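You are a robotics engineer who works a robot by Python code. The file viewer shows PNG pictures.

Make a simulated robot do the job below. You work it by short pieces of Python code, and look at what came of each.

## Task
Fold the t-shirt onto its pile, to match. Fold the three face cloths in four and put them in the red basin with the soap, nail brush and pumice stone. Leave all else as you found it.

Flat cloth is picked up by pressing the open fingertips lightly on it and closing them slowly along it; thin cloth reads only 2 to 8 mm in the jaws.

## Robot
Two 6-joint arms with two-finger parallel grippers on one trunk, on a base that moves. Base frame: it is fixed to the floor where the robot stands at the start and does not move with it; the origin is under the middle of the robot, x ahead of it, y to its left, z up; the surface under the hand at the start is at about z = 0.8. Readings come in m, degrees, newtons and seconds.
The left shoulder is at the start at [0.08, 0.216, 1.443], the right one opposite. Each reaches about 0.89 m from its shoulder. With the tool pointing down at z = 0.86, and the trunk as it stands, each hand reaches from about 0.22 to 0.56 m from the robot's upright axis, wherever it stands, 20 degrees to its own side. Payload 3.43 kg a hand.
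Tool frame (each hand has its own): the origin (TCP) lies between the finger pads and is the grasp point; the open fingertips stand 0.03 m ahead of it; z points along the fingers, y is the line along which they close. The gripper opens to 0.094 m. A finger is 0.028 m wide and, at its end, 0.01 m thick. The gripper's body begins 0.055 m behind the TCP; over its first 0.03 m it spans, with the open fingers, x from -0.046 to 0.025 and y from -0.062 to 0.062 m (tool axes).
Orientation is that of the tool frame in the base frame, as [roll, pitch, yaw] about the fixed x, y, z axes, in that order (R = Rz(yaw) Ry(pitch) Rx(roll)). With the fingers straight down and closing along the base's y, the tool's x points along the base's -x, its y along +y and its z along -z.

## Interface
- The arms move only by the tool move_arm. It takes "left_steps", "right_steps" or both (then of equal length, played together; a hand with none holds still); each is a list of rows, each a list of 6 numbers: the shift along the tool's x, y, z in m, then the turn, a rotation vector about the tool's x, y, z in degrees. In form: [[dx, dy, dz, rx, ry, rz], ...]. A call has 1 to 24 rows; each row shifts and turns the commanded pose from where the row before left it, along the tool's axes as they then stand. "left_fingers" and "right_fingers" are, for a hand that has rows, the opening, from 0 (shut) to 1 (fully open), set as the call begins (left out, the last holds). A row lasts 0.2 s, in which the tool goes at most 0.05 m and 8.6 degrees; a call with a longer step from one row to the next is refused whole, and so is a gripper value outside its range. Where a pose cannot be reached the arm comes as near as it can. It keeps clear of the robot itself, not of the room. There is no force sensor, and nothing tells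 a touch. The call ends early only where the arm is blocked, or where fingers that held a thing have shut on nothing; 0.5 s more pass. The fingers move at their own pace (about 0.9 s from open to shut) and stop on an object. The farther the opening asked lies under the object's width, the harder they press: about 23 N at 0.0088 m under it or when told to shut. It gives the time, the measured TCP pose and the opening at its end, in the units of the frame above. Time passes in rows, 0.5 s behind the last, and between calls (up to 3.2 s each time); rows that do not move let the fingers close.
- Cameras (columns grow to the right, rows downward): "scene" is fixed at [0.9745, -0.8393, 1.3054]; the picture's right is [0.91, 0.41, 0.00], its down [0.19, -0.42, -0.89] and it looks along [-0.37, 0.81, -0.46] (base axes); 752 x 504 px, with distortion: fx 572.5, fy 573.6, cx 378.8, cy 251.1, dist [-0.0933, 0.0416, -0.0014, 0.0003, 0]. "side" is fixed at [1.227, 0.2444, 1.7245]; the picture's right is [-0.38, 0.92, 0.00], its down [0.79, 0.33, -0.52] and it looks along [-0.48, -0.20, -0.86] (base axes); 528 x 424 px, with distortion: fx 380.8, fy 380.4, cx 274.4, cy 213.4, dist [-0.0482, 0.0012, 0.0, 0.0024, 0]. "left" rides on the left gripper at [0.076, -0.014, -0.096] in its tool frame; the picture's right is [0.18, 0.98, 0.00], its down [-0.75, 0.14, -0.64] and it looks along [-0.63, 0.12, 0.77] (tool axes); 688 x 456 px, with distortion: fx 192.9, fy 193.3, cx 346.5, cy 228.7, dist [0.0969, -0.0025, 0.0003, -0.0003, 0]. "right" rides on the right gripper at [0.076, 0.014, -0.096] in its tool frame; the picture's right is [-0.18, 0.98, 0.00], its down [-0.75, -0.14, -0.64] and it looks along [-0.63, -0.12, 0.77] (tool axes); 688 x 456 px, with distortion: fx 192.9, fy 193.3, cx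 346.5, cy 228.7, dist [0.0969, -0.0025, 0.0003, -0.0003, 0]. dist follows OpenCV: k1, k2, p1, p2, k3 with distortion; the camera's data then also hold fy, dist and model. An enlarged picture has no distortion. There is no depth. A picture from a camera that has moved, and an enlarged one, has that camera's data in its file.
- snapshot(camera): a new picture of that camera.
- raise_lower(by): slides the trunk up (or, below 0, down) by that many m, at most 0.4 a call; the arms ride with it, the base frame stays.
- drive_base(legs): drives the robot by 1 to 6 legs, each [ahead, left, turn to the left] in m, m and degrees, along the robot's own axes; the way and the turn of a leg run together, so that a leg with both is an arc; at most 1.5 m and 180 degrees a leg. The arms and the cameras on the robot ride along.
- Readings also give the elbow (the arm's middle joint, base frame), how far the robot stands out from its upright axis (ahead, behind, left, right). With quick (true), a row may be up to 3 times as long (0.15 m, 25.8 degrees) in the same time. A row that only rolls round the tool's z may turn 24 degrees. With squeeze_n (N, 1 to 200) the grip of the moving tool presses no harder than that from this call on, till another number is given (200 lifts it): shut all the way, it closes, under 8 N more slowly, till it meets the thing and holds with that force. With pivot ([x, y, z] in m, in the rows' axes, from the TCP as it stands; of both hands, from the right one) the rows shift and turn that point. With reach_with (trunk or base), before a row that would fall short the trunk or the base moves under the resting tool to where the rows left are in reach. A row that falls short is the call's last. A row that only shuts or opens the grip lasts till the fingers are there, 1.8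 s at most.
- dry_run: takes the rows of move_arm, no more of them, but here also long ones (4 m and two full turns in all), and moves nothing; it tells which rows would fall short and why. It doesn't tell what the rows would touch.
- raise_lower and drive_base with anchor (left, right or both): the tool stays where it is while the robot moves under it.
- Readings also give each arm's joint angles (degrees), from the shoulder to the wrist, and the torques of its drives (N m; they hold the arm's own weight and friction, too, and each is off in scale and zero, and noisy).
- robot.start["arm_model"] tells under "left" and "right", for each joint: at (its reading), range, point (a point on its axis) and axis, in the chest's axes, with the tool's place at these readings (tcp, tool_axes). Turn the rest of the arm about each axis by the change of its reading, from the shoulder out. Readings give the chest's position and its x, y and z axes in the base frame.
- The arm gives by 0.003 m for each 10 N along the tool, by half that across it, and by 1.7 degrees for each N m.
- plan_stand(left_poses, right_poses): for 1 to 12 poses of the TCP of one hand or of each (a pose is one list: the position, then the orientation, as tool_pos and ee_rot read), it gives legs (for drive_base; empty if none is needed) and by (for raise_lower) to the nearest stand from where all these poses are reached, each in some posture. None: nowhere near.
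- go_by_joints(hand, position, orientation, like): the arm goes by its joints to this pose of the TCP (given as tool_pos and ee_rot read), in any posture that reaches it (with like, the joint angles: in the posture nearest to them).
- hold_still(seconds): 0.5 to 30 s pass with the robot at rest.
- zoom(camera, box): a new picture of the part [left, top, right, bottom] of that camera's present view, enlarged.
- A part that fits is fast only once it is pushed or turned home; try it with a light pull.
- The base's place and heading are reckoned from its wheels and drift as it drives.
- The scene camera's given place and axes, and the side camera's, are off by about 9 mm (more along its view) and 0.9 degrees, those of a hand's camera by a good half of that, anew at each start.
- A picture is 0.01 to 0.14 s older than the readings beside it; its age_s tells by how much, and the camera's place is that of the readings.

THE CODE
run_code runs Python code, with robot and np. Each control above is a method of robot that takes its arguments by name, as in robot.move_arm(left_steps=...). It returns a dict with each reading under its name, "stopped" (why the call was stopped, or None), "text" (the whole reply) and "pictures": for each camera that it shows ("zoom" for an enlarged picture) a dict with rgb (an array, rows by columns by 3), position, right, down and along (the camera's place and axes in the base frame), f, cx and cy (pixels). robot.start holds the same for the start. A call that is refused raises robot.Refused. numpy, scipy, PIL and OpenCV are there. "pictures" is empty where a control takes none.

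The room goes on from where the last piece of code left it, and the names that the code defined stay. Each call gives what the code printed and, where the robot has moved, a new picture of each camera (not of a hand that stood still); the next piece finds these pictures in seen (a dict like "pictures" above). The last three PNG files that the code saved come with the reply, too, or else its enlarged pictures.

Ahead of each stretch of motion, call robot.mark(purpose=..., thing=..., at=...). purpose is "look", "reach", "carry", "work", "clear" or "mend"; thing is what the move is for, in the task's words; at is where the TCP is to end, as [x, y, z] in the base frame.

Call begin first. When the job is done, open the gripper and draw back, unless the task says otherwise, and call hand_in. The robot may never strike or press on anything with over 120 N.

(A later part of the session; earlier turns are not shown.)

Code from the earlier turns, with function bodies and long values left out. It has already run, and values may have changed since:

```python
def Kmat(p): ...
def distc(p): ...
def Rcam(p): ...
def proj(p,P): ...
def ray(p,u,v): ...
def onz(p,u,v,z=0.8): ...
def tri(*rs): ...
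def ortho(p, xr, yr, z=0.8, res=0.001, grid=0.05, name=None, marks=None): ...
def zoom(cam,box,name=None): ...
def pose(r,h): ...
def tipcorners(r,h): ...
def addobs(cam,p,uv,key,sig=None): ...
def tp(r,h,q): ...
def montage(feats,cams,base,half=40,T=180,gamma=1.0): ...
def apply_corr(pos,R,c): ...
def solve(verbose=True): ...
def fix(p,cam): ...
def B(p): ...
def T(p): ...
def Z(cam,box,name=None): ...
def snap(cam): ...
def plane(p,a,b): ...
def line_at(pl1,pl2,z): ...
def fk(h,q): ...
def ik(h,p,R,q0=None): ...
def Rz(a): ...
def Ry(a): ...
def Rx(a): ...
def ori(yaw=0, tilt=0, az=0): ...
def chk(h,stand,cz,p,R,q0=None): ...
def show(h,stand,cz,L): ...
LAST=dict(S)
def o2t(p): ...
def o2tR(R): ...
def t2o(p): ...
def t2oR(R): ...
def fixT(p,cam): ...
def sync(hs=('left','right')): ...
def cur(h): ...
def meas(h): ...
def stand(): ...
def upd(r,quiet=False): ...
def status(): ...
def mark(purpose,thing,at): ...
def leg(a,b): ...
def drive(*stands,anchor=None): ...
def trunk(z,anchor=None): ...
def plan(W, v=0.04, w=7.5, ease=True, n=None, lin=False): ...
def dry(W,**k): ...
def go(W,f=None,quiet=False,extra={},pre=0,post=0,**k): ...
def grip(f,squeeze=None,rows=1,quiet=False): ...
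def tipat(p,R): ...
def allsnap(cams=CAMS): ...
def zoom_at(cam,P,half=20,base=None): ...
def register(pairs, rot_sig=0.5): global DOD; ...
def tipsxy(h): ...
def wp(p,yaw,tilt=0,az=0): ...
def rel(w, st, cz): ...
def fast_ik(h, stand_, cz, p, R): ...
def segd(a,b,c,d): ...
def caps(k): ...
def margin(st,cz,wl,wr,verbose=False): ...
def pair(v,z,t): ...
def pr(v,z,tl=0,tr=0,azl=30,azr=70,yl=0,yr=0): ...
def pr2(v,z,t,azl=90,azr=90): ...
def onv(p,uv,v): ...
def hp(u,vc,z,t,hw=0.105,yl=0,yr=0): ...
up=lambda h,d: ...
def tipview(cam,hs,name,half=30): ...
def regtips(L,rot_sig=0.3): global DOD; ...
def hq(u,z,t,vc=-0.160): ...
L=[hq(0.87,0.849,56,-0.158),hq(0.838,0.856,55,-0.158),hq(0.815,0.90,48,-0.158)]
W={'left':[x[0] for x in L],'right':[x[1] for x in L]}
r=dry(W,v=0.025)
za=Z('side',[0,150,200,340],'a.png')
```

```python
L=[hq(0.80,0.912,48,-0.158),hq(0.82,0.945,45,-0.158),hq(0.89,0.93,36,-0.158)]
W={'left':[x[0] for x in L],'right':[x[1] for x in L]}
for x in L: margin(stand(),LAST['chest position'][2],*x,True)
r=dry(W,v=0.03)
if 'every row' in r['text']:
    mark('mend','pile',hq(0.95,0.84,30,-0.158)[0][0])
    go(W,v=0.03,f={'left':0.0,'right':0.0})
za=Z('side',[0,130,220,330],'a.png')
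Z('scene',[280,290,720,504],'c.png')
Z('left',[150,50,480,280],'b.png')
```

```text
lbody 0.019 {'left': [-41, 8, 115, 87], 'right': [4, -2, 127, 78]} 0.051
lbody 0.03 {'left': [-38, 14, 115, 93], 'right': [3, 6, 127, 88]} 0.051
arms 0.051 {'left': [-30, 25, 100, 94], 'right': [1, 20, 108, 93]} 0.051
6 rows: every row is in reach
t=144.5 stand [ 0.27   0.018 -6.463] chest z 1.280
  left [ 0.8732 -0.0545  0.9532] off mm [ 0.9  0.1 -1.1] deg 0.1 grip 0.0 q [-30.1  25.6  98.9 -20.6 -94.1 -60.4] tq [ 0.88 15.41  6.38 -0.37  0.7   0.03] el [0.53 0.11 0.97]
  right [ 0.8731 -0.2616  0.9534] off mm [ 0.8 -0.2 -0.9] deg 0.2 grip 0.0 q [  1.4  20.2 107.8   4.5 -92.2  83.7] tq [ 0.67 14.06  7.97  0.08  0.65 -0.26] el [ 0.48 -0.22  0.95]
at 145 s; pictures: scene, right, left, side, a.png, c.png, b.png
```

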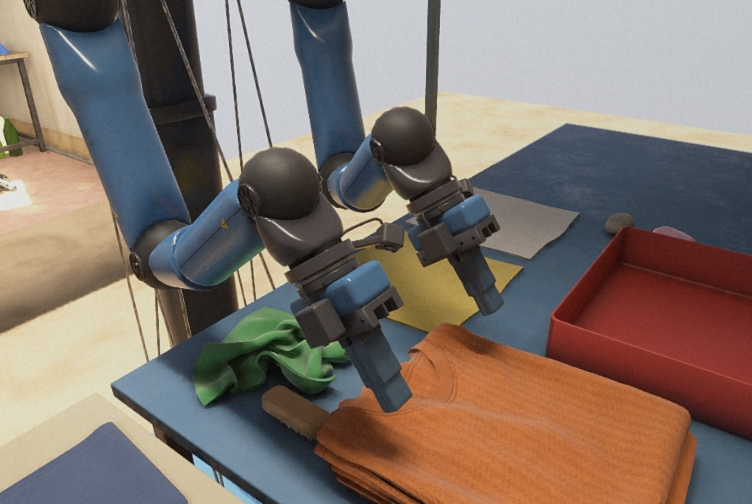

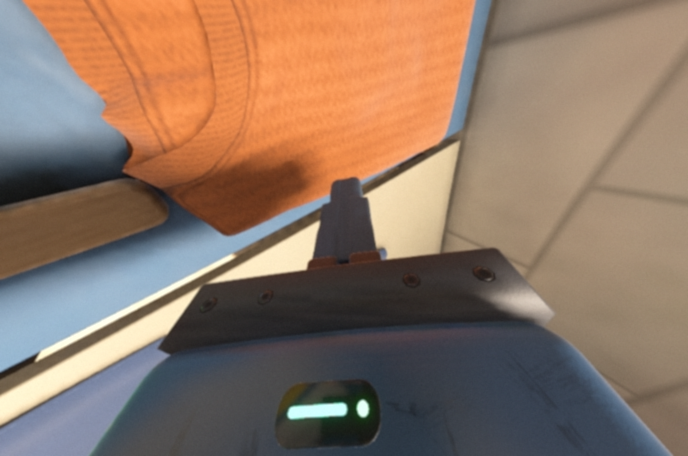

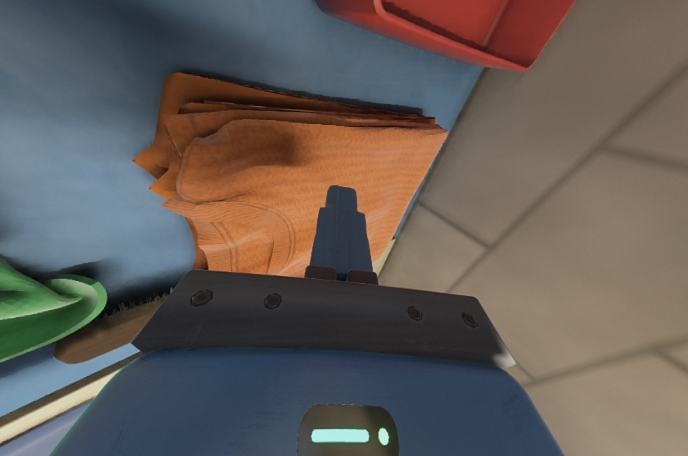

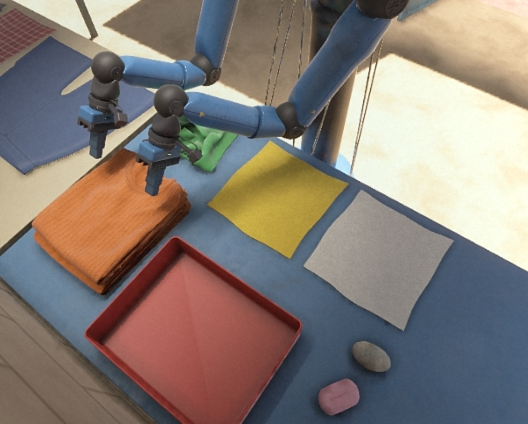

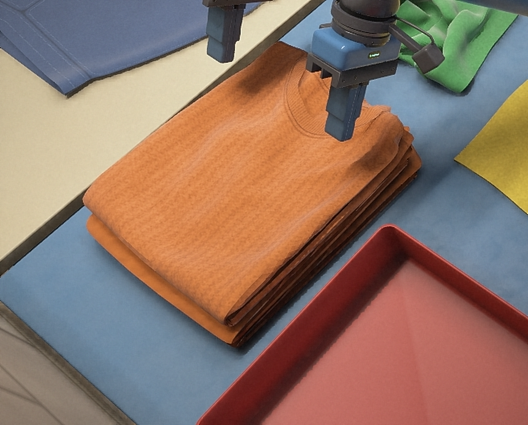

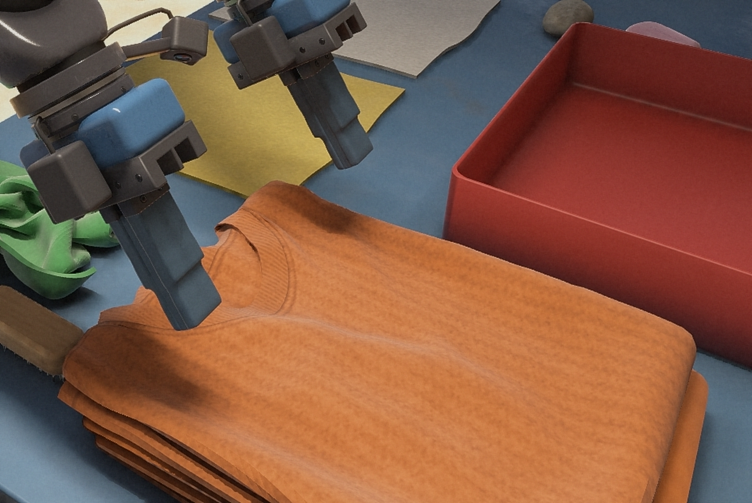

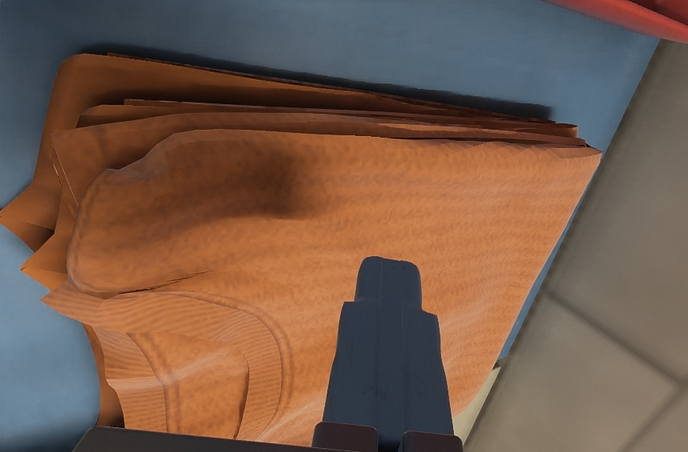

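```python
zb=Z('scene',[280,290,720,504])
print(tri(ray(za,232,335),ray(zb,705,378)),tri(ray(za,228,318),ray(zb,692,336)))
zc=Z('left',[150,50,480,280])
print('collar tips',tri(ray(zc,42,299),ray(zb,216,227)), 'front neck',tri(ray(zc,290,355),ray(za,300,122)))
def hq2(u,z,t): return hp(u,-0.158,z,t,hw=0.085)
L=[hq2(0.925,0.885,28),hq2(0.93,0.856,26)]
W={'left':[x[0] for x in L],'right':[x[1] for x in L]}
for x in L+[hq2(0.995,0.845,26)]: margin(stand(),LAST['chest position'][2],*x,True)
r=dry(W,v=0.02)
```

```text
(array([ 1.1327, -0.024 ,  0.8332]), [0.0034444664150993123, 0.0034444664150992846]) (array([ 1.1203, -0.0252,  0.863 ]), [0.0017130187779634506, 0.0017130187779628467])
collar tips (array([ 0.7887, -0.0873,  0.8439]), [0.00046116014536137556, 0.000461160145361492]) front neck (array([ 0.8844, -0.1463,  0.8639]), [0.007263434678049838, 0.0072634346780497735])
arms 0.014 {'left': [-27, 33, 82, 91], 'right': [-2, 26, 92, 91]} 0.014
arms 0.014 {'left': [-27, 33, 76, 87], 'right': [-2, 27, 87, 88]} 0.014
arms 0.014 {'left': [-23, 44, 55, 76], 'right': [-3, 38, 66, 78]} 0.014
6 rows: every row is in reach
at 145 s; pictures: scene, side, 427_zoom.png, 428_zoom.png
```

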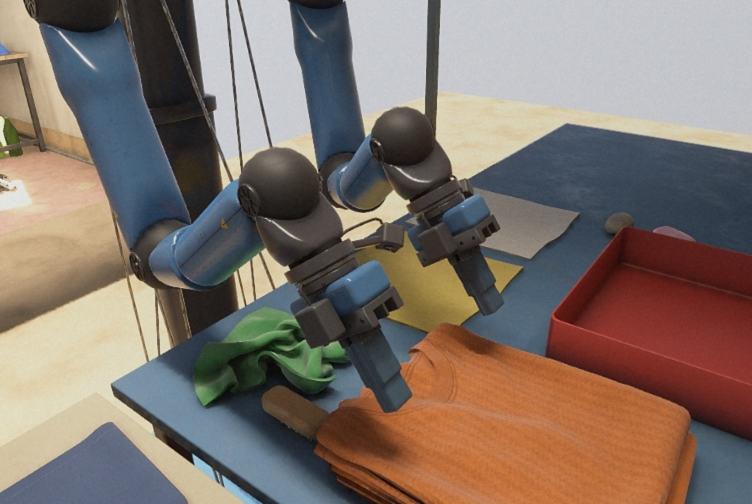

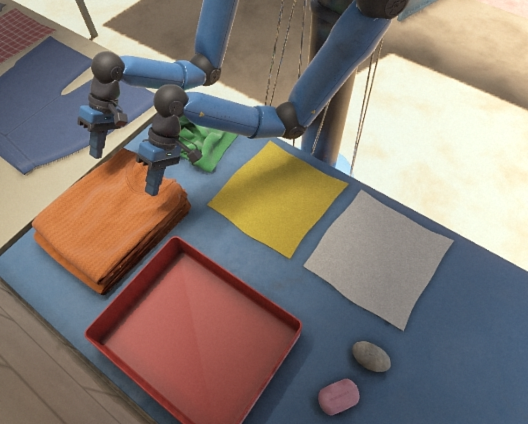

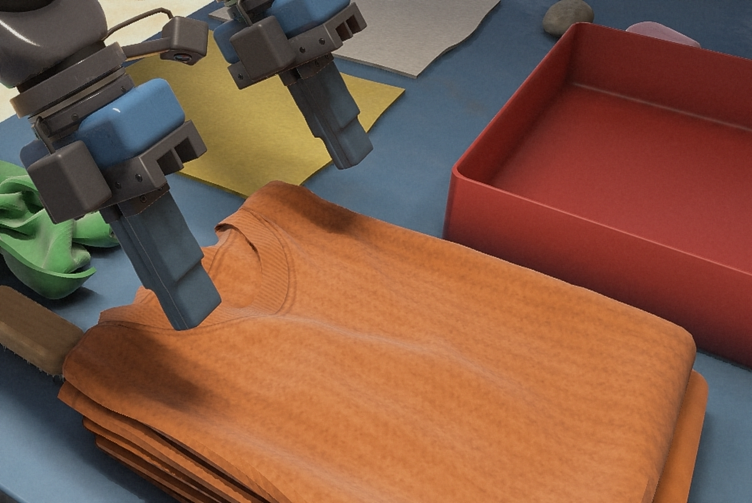

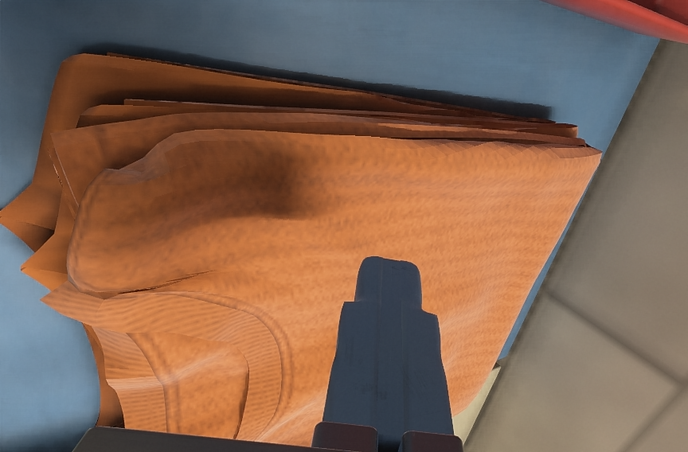

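```python
def hq2(u,z,t): return hp(u,-0.158,z,t,hw=0.095)
L=[hq2(0.925,0.885,28),hq2(0.93,0.854,26)]
go({'left':[x[0] for x in L],'right':[x[1] for x in L]},v=0.02)
```

```text
t=146.2 stand [ 0.271  0.018 -6.463] chest z 1.280
  left [ 0.9176 -0.0636  0.8811] off mm [ 0.7 -0.6  0.1] deg 0.2 grip 0.0 q [-26.1  32.9  76.2 -13.9 -87.1 -59.1] tq [ 0.69 17.3   5.71 -0.15  0.33 -0.02] el [0.57 0.1  1.  ]
  right [ 0.918  -0.2532  0.8808] off mm [ 1.1 -0.2 -0.2] deg 0.3 grip 0.0 q [ -0.7  27.3  85.5   2.5 -86.7  84.7] tq [ 1.   15.99  8.29 -0.06  0.3  -0.24] el [ 0.52 -0.22  0.98]
at 146 s; pictures: scene, right, left, side
```

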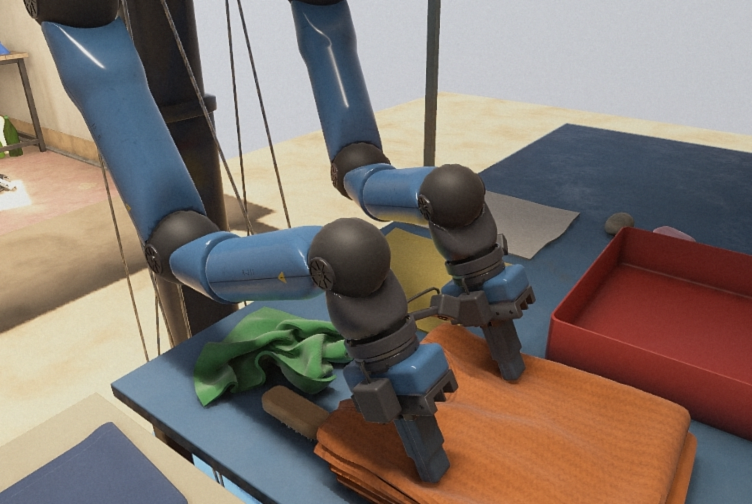

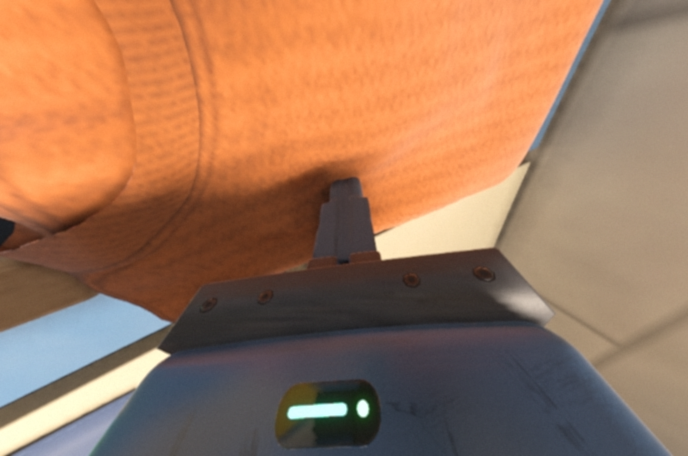

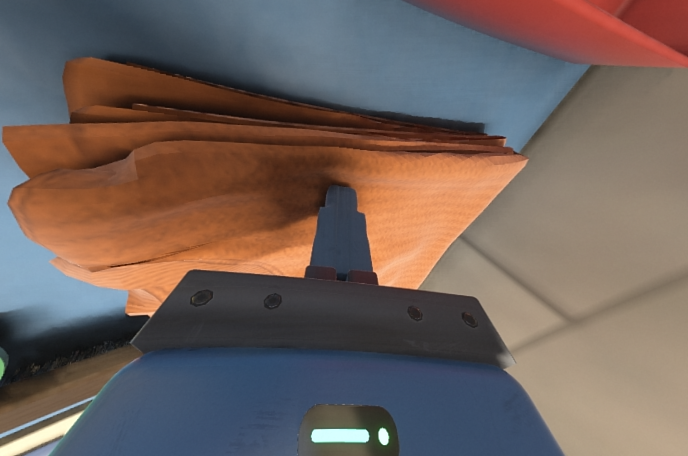

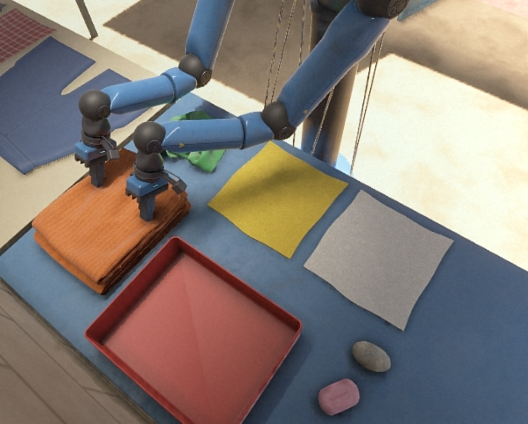

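```python
a=hq2(0.931,0.8498,26)
go({'left':[a[0]],'right':[a[1]]})
off=[(meas(h)[0]-cur(h)[0])[2] for h in('left','right')]
if min(off)>0.0008:
    a=hq2(0.995,0.8498,26)
    go({'left':[a[0]],'right':[a[1]]},v=0.012)
za=Z('side',[0,150,200,340],'a.png')
ortho(za,(0.75,1.3),(-0.4,0.1),z=0.822,name='b.png',res=0.0006)
```

```text
t=146.9 stand [ 0.271  0.018 -6.463] chest z 1.281
  left [ 0.9185 -0.0634  0.8786] off mm [ 0.6 -0.4  1.8] deg 0.1 grip 0.0 q [-26.   32.9  75.6 -13.8 -86.4 -59.1] tq [ 1.04 15.24  4.35 -0.22  0.29  0.01] el [0.57 0.1  1.  ]
  right [ 0.9182 -0.253   0.8785] off mm [ 0.3 -0.   1.7] deg 0.5 grip 0.0 q [ -0.7  27.2  85.1   2.5 -86.1  84.7] tq [ 0.53 14.58  6.3  -0.04  0.14 -0.25] el [ 0.52 -0.22  0.97]
t=148.9 stand [ 0.271  0.018 -6.463] chest z 1.280
  left [ 0.9809 -0.0637  0.8787] off mm [-1.  -0.7  1.9] deg 0.1 grip 0.0 q [-22.8  43.5  56.6 -12.8 -77.6 -60.3] tq [ 1.75 19.06  5.86 -0.36  0.73 -0.03] el [0.62 0.09 1.04]
  right [ 0.9808 -0.2535  0.8783] off mm [-1.1 -0.5  1.5] deg 0.4 grip 0.0 q [ -1.3  38.2  66.1   2.2 -78.3  85. ] tq [ 0.08 19.01  7.35 -0.04  0.71 -0.25] el [ 0.58 -0.22  1.02]
at 149 s; pictures: scene, right, left, side, a.png, b.png
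```

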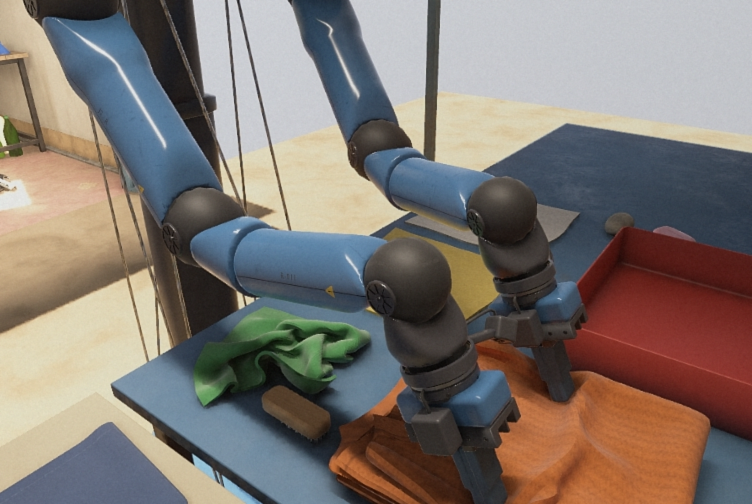

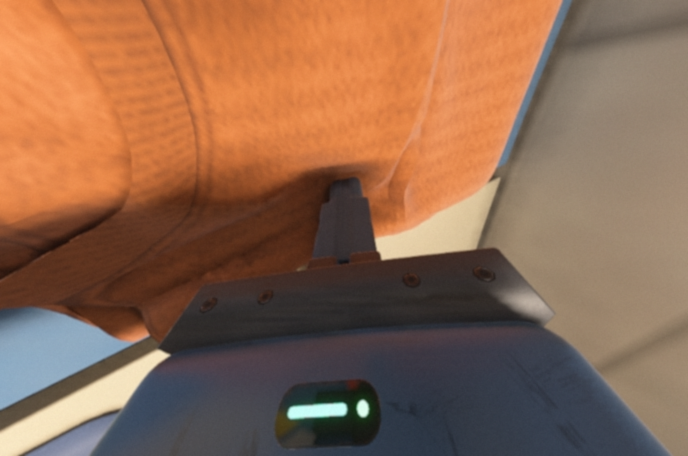

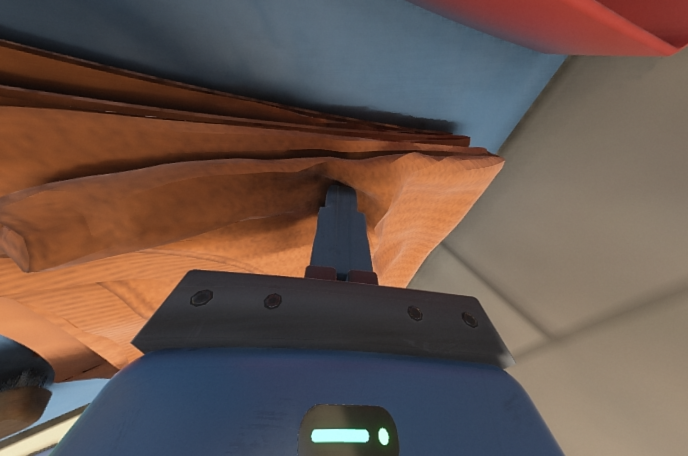

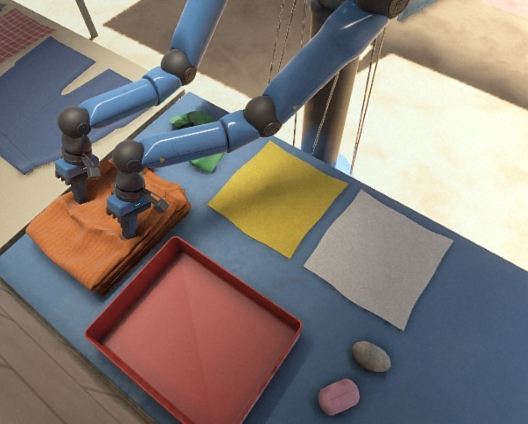

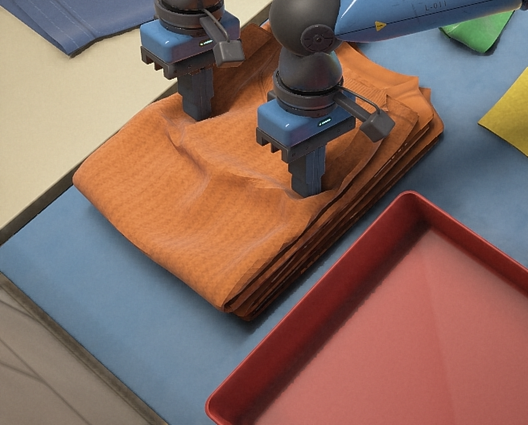

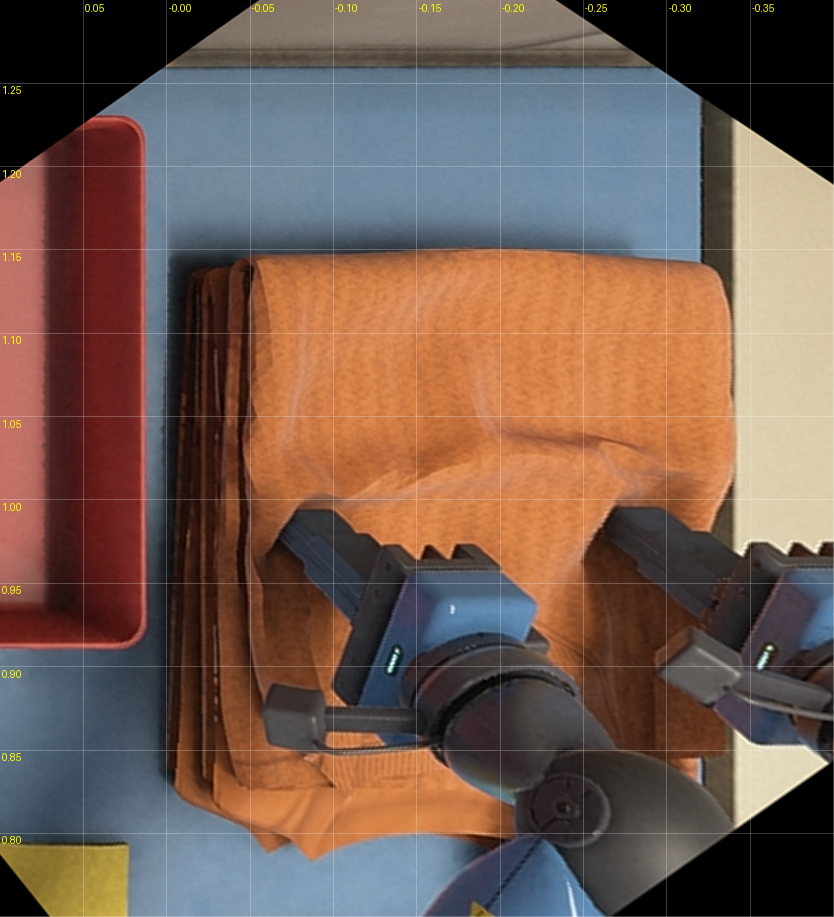

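```python
Z('scene',[280,290,720,504],'c.png')
a=hq2(0.95,0.8498,26)
mark('mend','t-shirt',a[0][0])
go({'left':[a[0]],'right':[a[1]]},v=0.012)
za=Z('side',[0,150,200,340],'a.png')
ortho(za,(0.75,1.3),(-0.4,0.1),z=0.85,name='b.png',res=0.0006)
```

```text
t=150.7 stand [ 0.271  0.018 -6.463] chest z 1.280
  left [ 0.9396 -0.0631  0.8783] off mm [ 2.8 -0.1  1.5] deg 0.5 grip 0.0 q [-25.   35.7  70.6 -13.6 -83.6 -59.5] tq [ 0.38 14.6   4.34  0.37 -0.81 -0.09] el [0.58 0.1  1.01]
  right [ 0.9396 -0.2528  0.878 ] off mm [2.8 0.2 1.2] deg 0.8 grip 0.0 q [ -0.9  30.4  79.7   2.4 -83.5  84.8] tq [ 0.58 13.68  5.9  -0.14 -0.73 -0.24] el [ 0.54 -0.22  0.99]
at 151 s; pictures: scene, right, left, side, c.png, a.png, b.png
```

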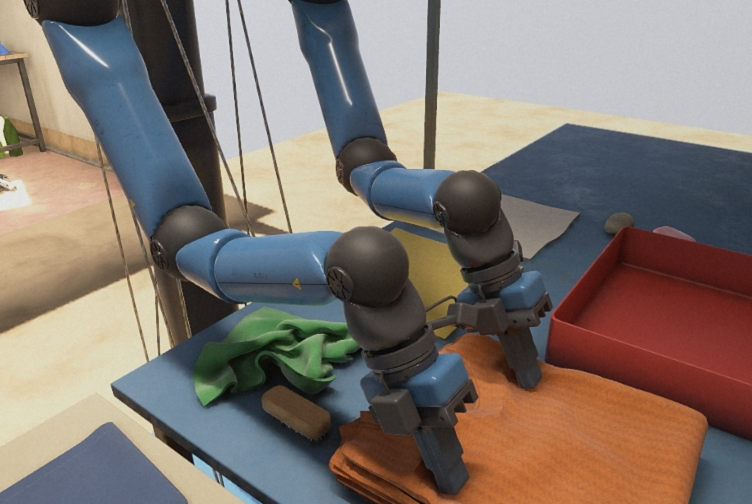

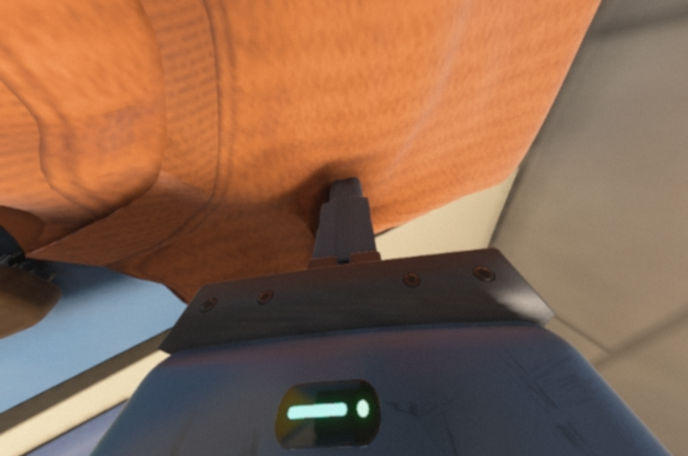

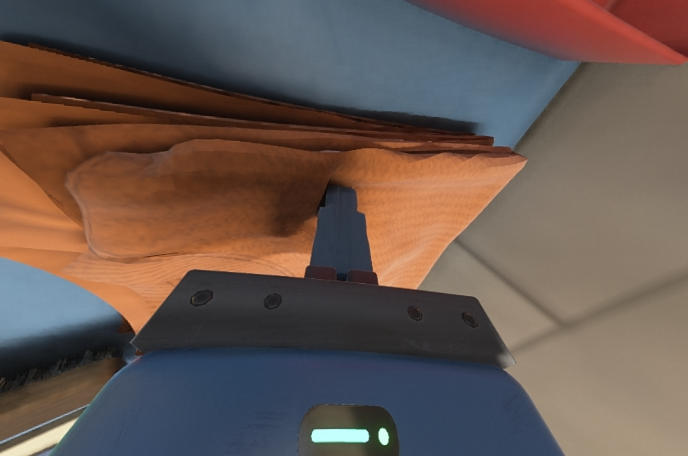

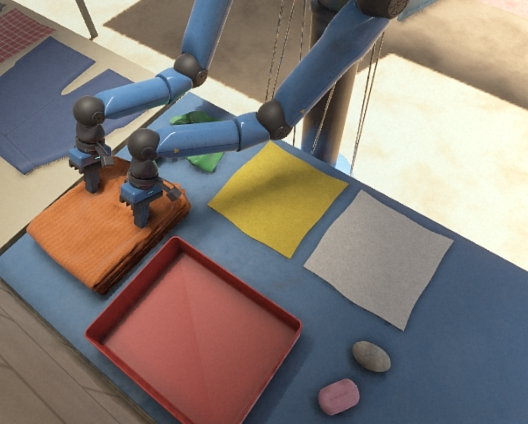

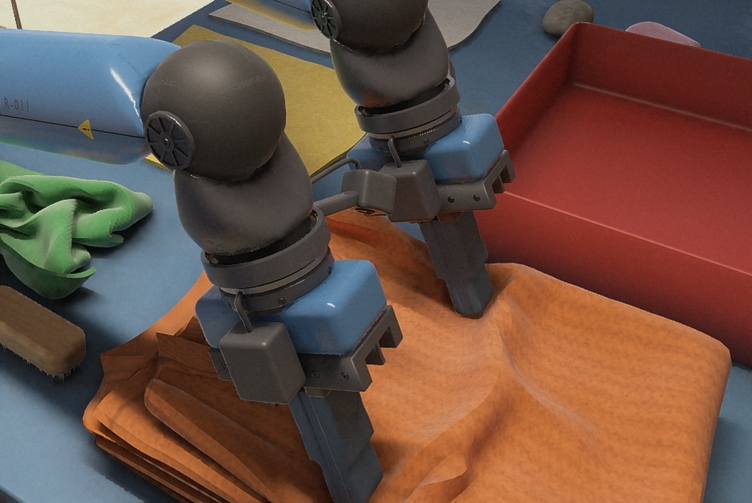

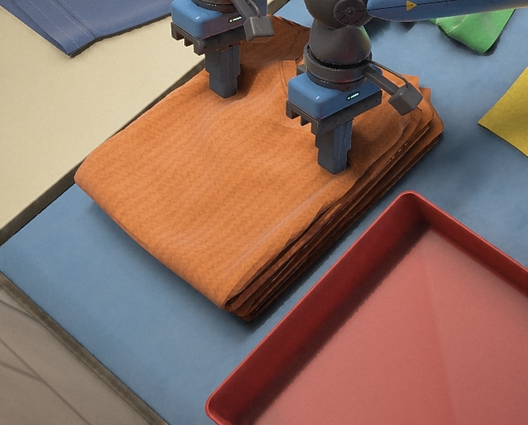

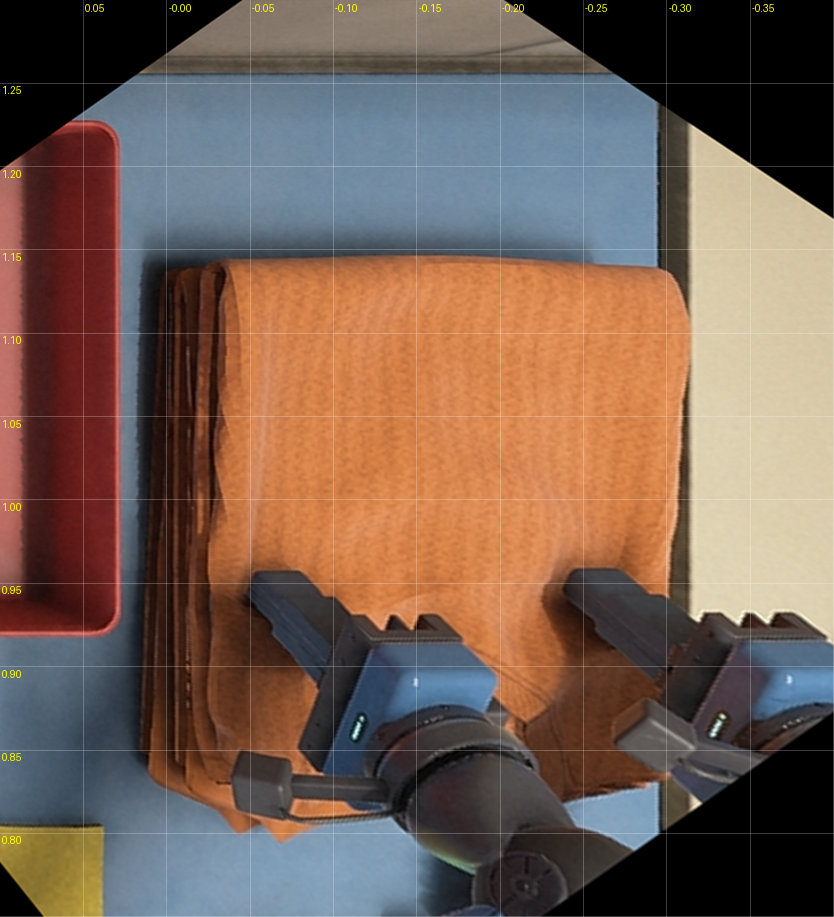

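```python
W={'left':[(cur('left')[0]+[0,0,0.045],cur('left')[1]),wp((0.85,0.06,0.94),-60,30,0),wp((0.76,0.18,0.94),-30,28,0)],
   'right':[(cur('right')[0]+[0,0,0.045],cur('right')[1]),wp((0.85,-0.21,0.925),-45,27,0),wp((0.765,-0.155,0.88),0,22,0)]}
for a,b in zip(W['left'],W['right']): margin(stand(),LAST['chest position'][2],a,b,True)
r=dry(W)
if 'every row' in r['text']:
    mark('mend','pile',wp((0.85,-0.155,0.813),0,20)[0])
    go(W,f={'right':0.08})
za=Z('side',[0,130,220,330],'a.png')
ortho(za,(0.62,1.3),(-0.4,0.1),z=0.83,name='b.png',res=0.0007)
Z('scene',[240,290,640,504],'c.png')
```

```text
arms 0.034 {'left': [-25, 37, 77, 91], 'right': [-1, 32, 85, 91]} 0.034
lbend 0.029 {'left': [-18, 17, 118, 107], 'right': [-6, 19, 112, 105]} 0.127
lbend -0.001 {'left': [-2, 3, 139, 114], 'right': [-15, 8, 121, 107]} 0.182
15 rows: every row is in reach
t=154.2 stand [ 0.271  0.018 -6.463] chest z 1.280
  left [0.7465 0.1797 0.9656] off mm [ 0.6 -0.3 -0.9] deg 0.1 grip 0.0 q [  -3.4    2.8  139.    -5.2 -114.   -23.1] tq [ 0.26  7.92  5.33 -0.13  0.68  0.02] el [0.43 0.22 0.92]
  right [ 0.7548 -0.1552  0.9062] off mm [ 1.  -0.2 -1.6] deg 0.4 grip 0.0805 q [ -13.8    7.9  120.9   -2.7 -107.2    5.6] tq [ 0.89 10.87  7.2  -0.07  0.28 -0.22] el [ 0.41 -0.19  0.93]
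at 154 s; pictures: scene, right, left, side, a.png, b.png, c.png
```

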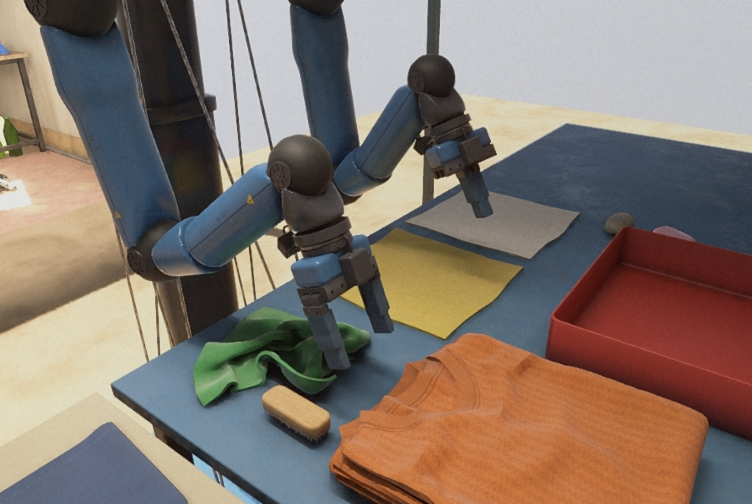

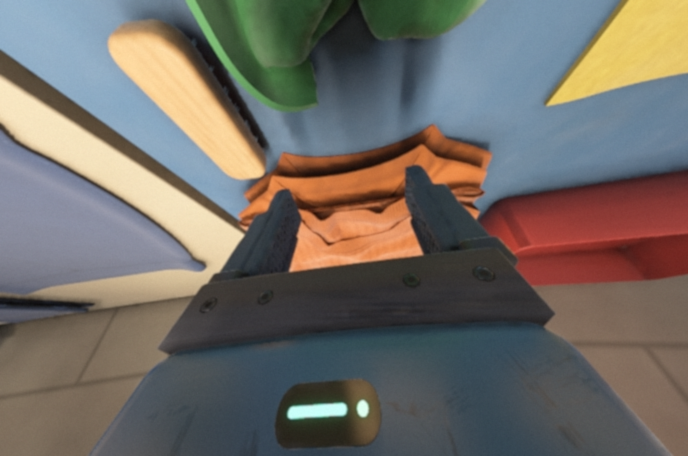

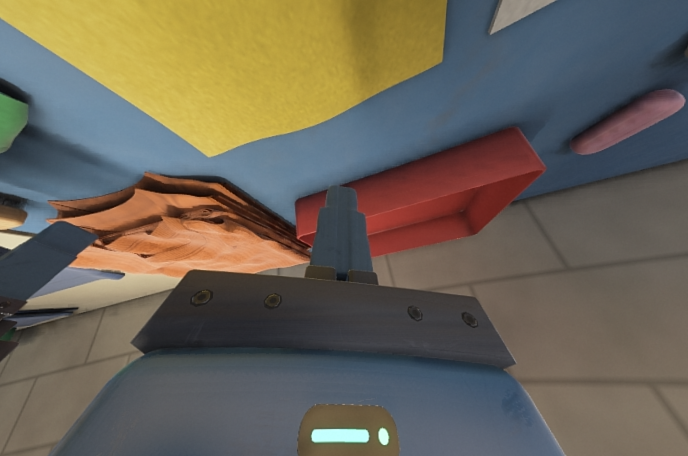

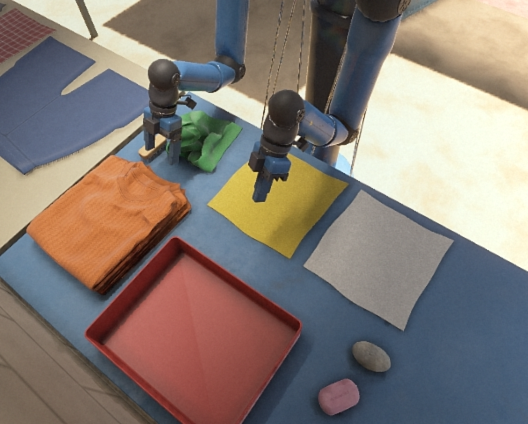

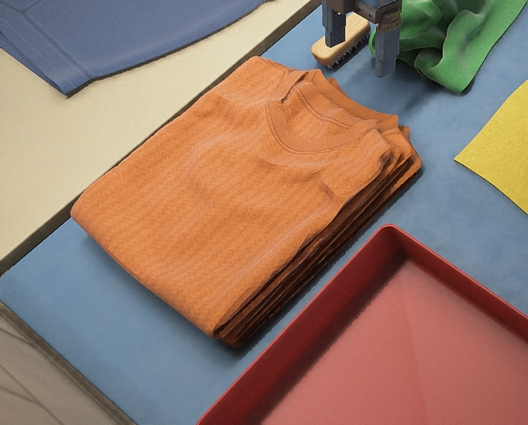

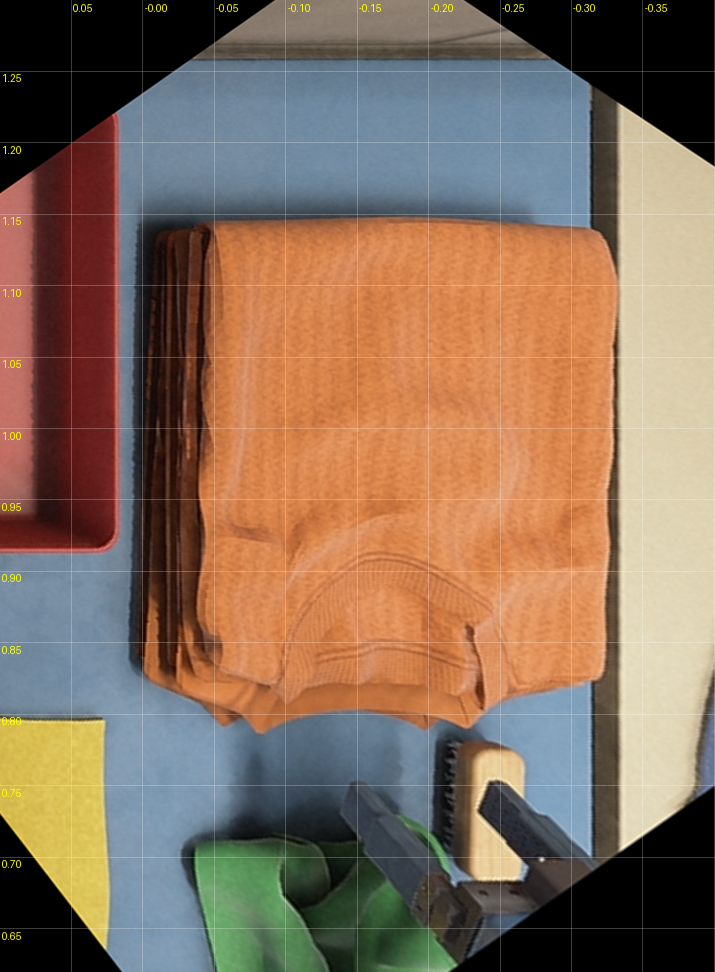

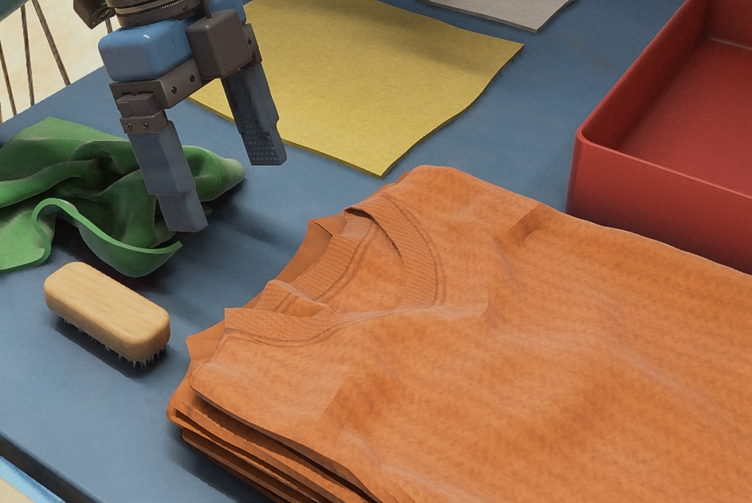

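```python
W={'right':[wp((0.765,-0.15,0.83),0,20,0),wp((0.772,-0.15,0.814),0,20,0),wp((0.835,-0.15,0.814),0,20,0)]}
r=dry(W,v=0.016)
if 'every row' in r['text']: go(W,v=0.016)
za=Z('side',[0,130,220,330],'a.png')
ortho(za,(0.62,1.3),(-0.4,0.1),z=0.83,name='b.png',res=0.0007)
Z('scene',[280,290,720,504],'c.png')
```

```text
10 rows: every row is in reach
t=156.4 stand [ 0.271  0.018 -6.463] chest z 1.280
  left [0.7452 0.1796 0.9668] off mm [-0.7 -0.4  0.3] deg 0.2 grip 0.0 q [  -3.5    2.9  138.8   -5.3 -114.   -23.1] tq [ 1.21  8.53  5.08 -0.07  0.57 -0.01] el [0.43 0.22 0.92]
  right [ 0.8234 -0.1483  0.8512] off mm [-1.3  1.7  9. ] deg 1.7 grip 0.0806 q [-12.8  14.7 100.6  -0.8 -94.3   5.9] tq [ 1.09  6.82  0.51 -1.03  0.2  -0.43] el [ 0.45 -0.19  0.94]
at 157 s; pictures: scene, right, side, a.png, b.png, c.png
```

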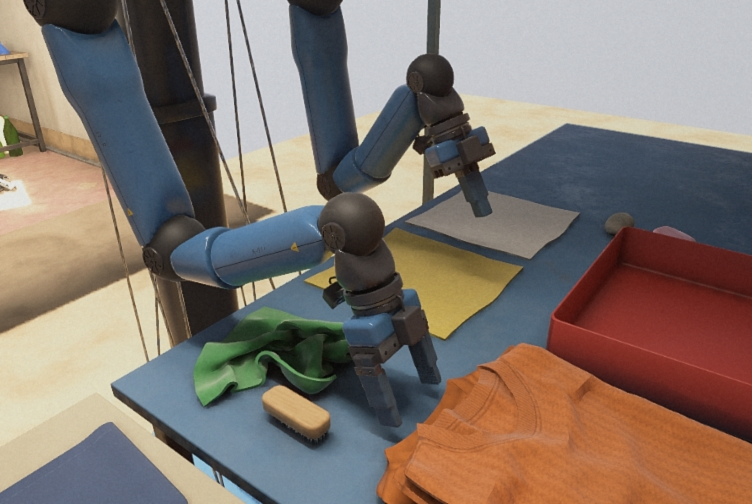

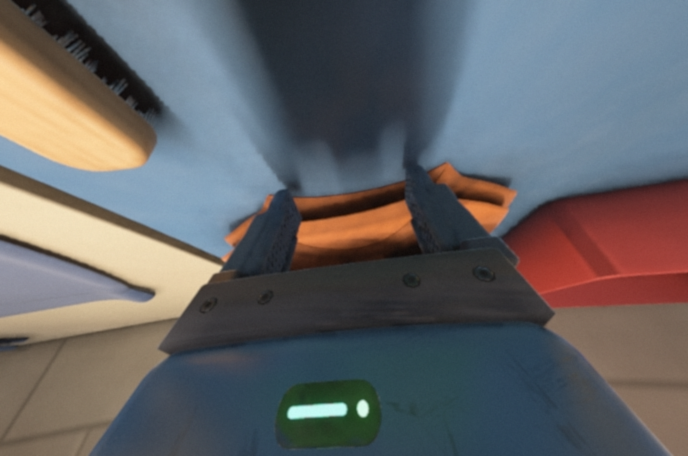

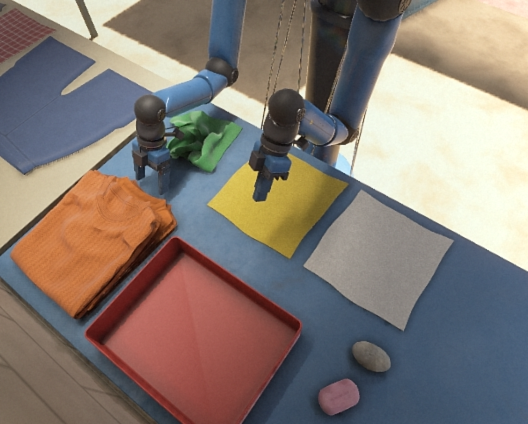

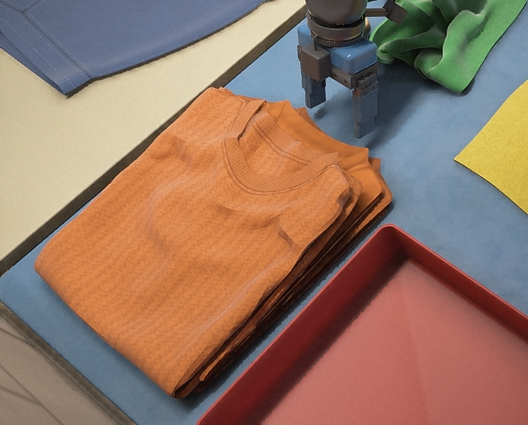

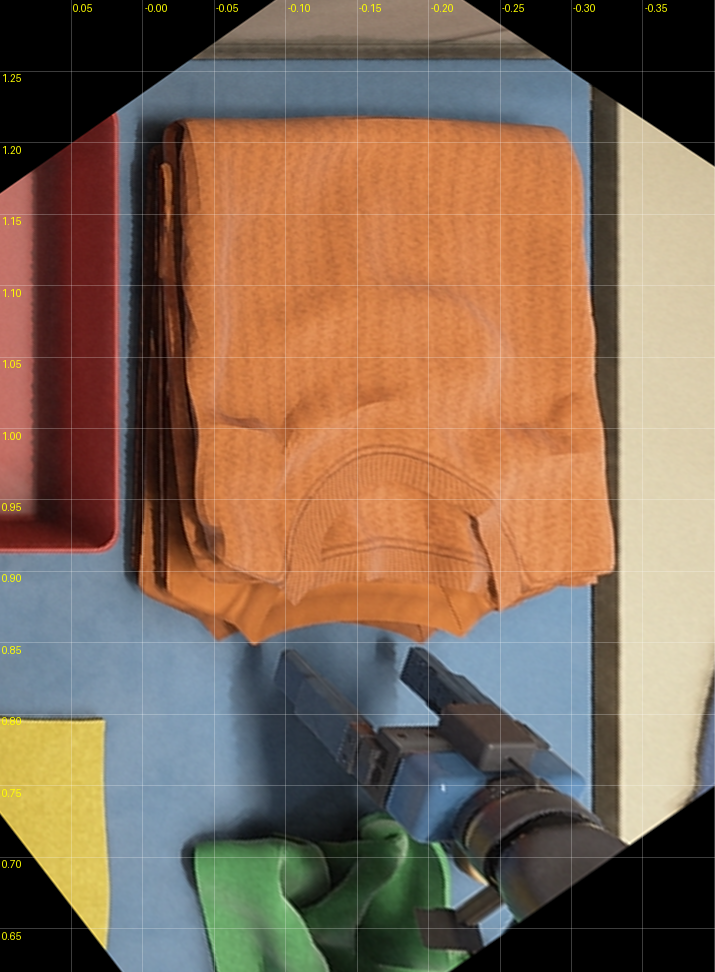

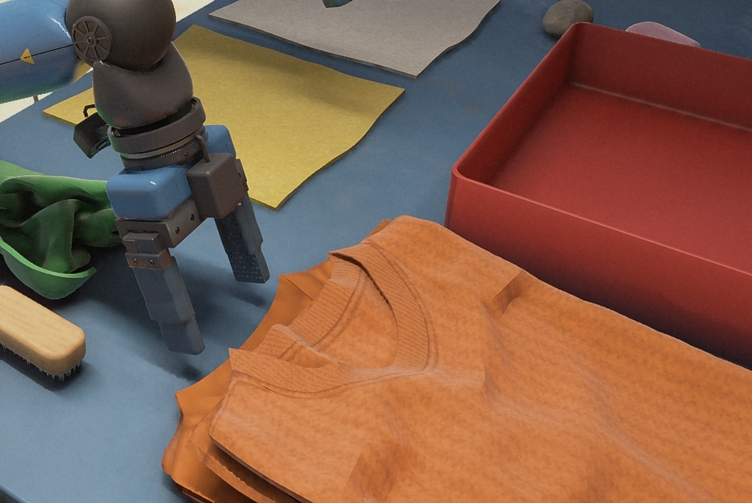

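```python
mark('clear','pile',wp((0.80,-0.15,0.92),0,24)[0])
go({'right':[wp((0.835,-0.15,0.835),0,20,0),wp((0.82,-0.15,0.87),0,21,0),wp((0.79,-0.16,0.915),0,26,0)]},v=0.02)
za=Z('side',[0,130,220,330],'a.png')
ortho(za,(0.7,1.3),(-0.4,0.1),z=0.855,name='b.png',res=0.0006)
Z('scene',[330,310,752,504],'c.png')
```

```text
t=159.0 stand [ 0.271  0.018 -6.463] chest z 1.280
  left [0.7475 0.1791 0.9659] off mm [ 1.6 -0.9 -0.6] deg 0.2 grip 0.0 q [  -3.5    3.   138.8   -5.3 -114.1  -23.1] tq [ 0.49  8.32  5.18 -0.01  0.57  0.  ] el [0.43 0.22 0.92]
  right [ 0.778  -0.1606  0.9402] off mm [ 1.2 -0.6 -1.8] deg 0.3 grip 0.0805 q [ -12.8   11.9  121.6   -2.7 -107.9    4.6] tq [ 0.22 11.89  6.84 -0.19  0.38 -0.29] el [ 0.43 -0.19  0.93]
at 159 s; pictures: scene, right, side, a.png, b.png, c.png
```

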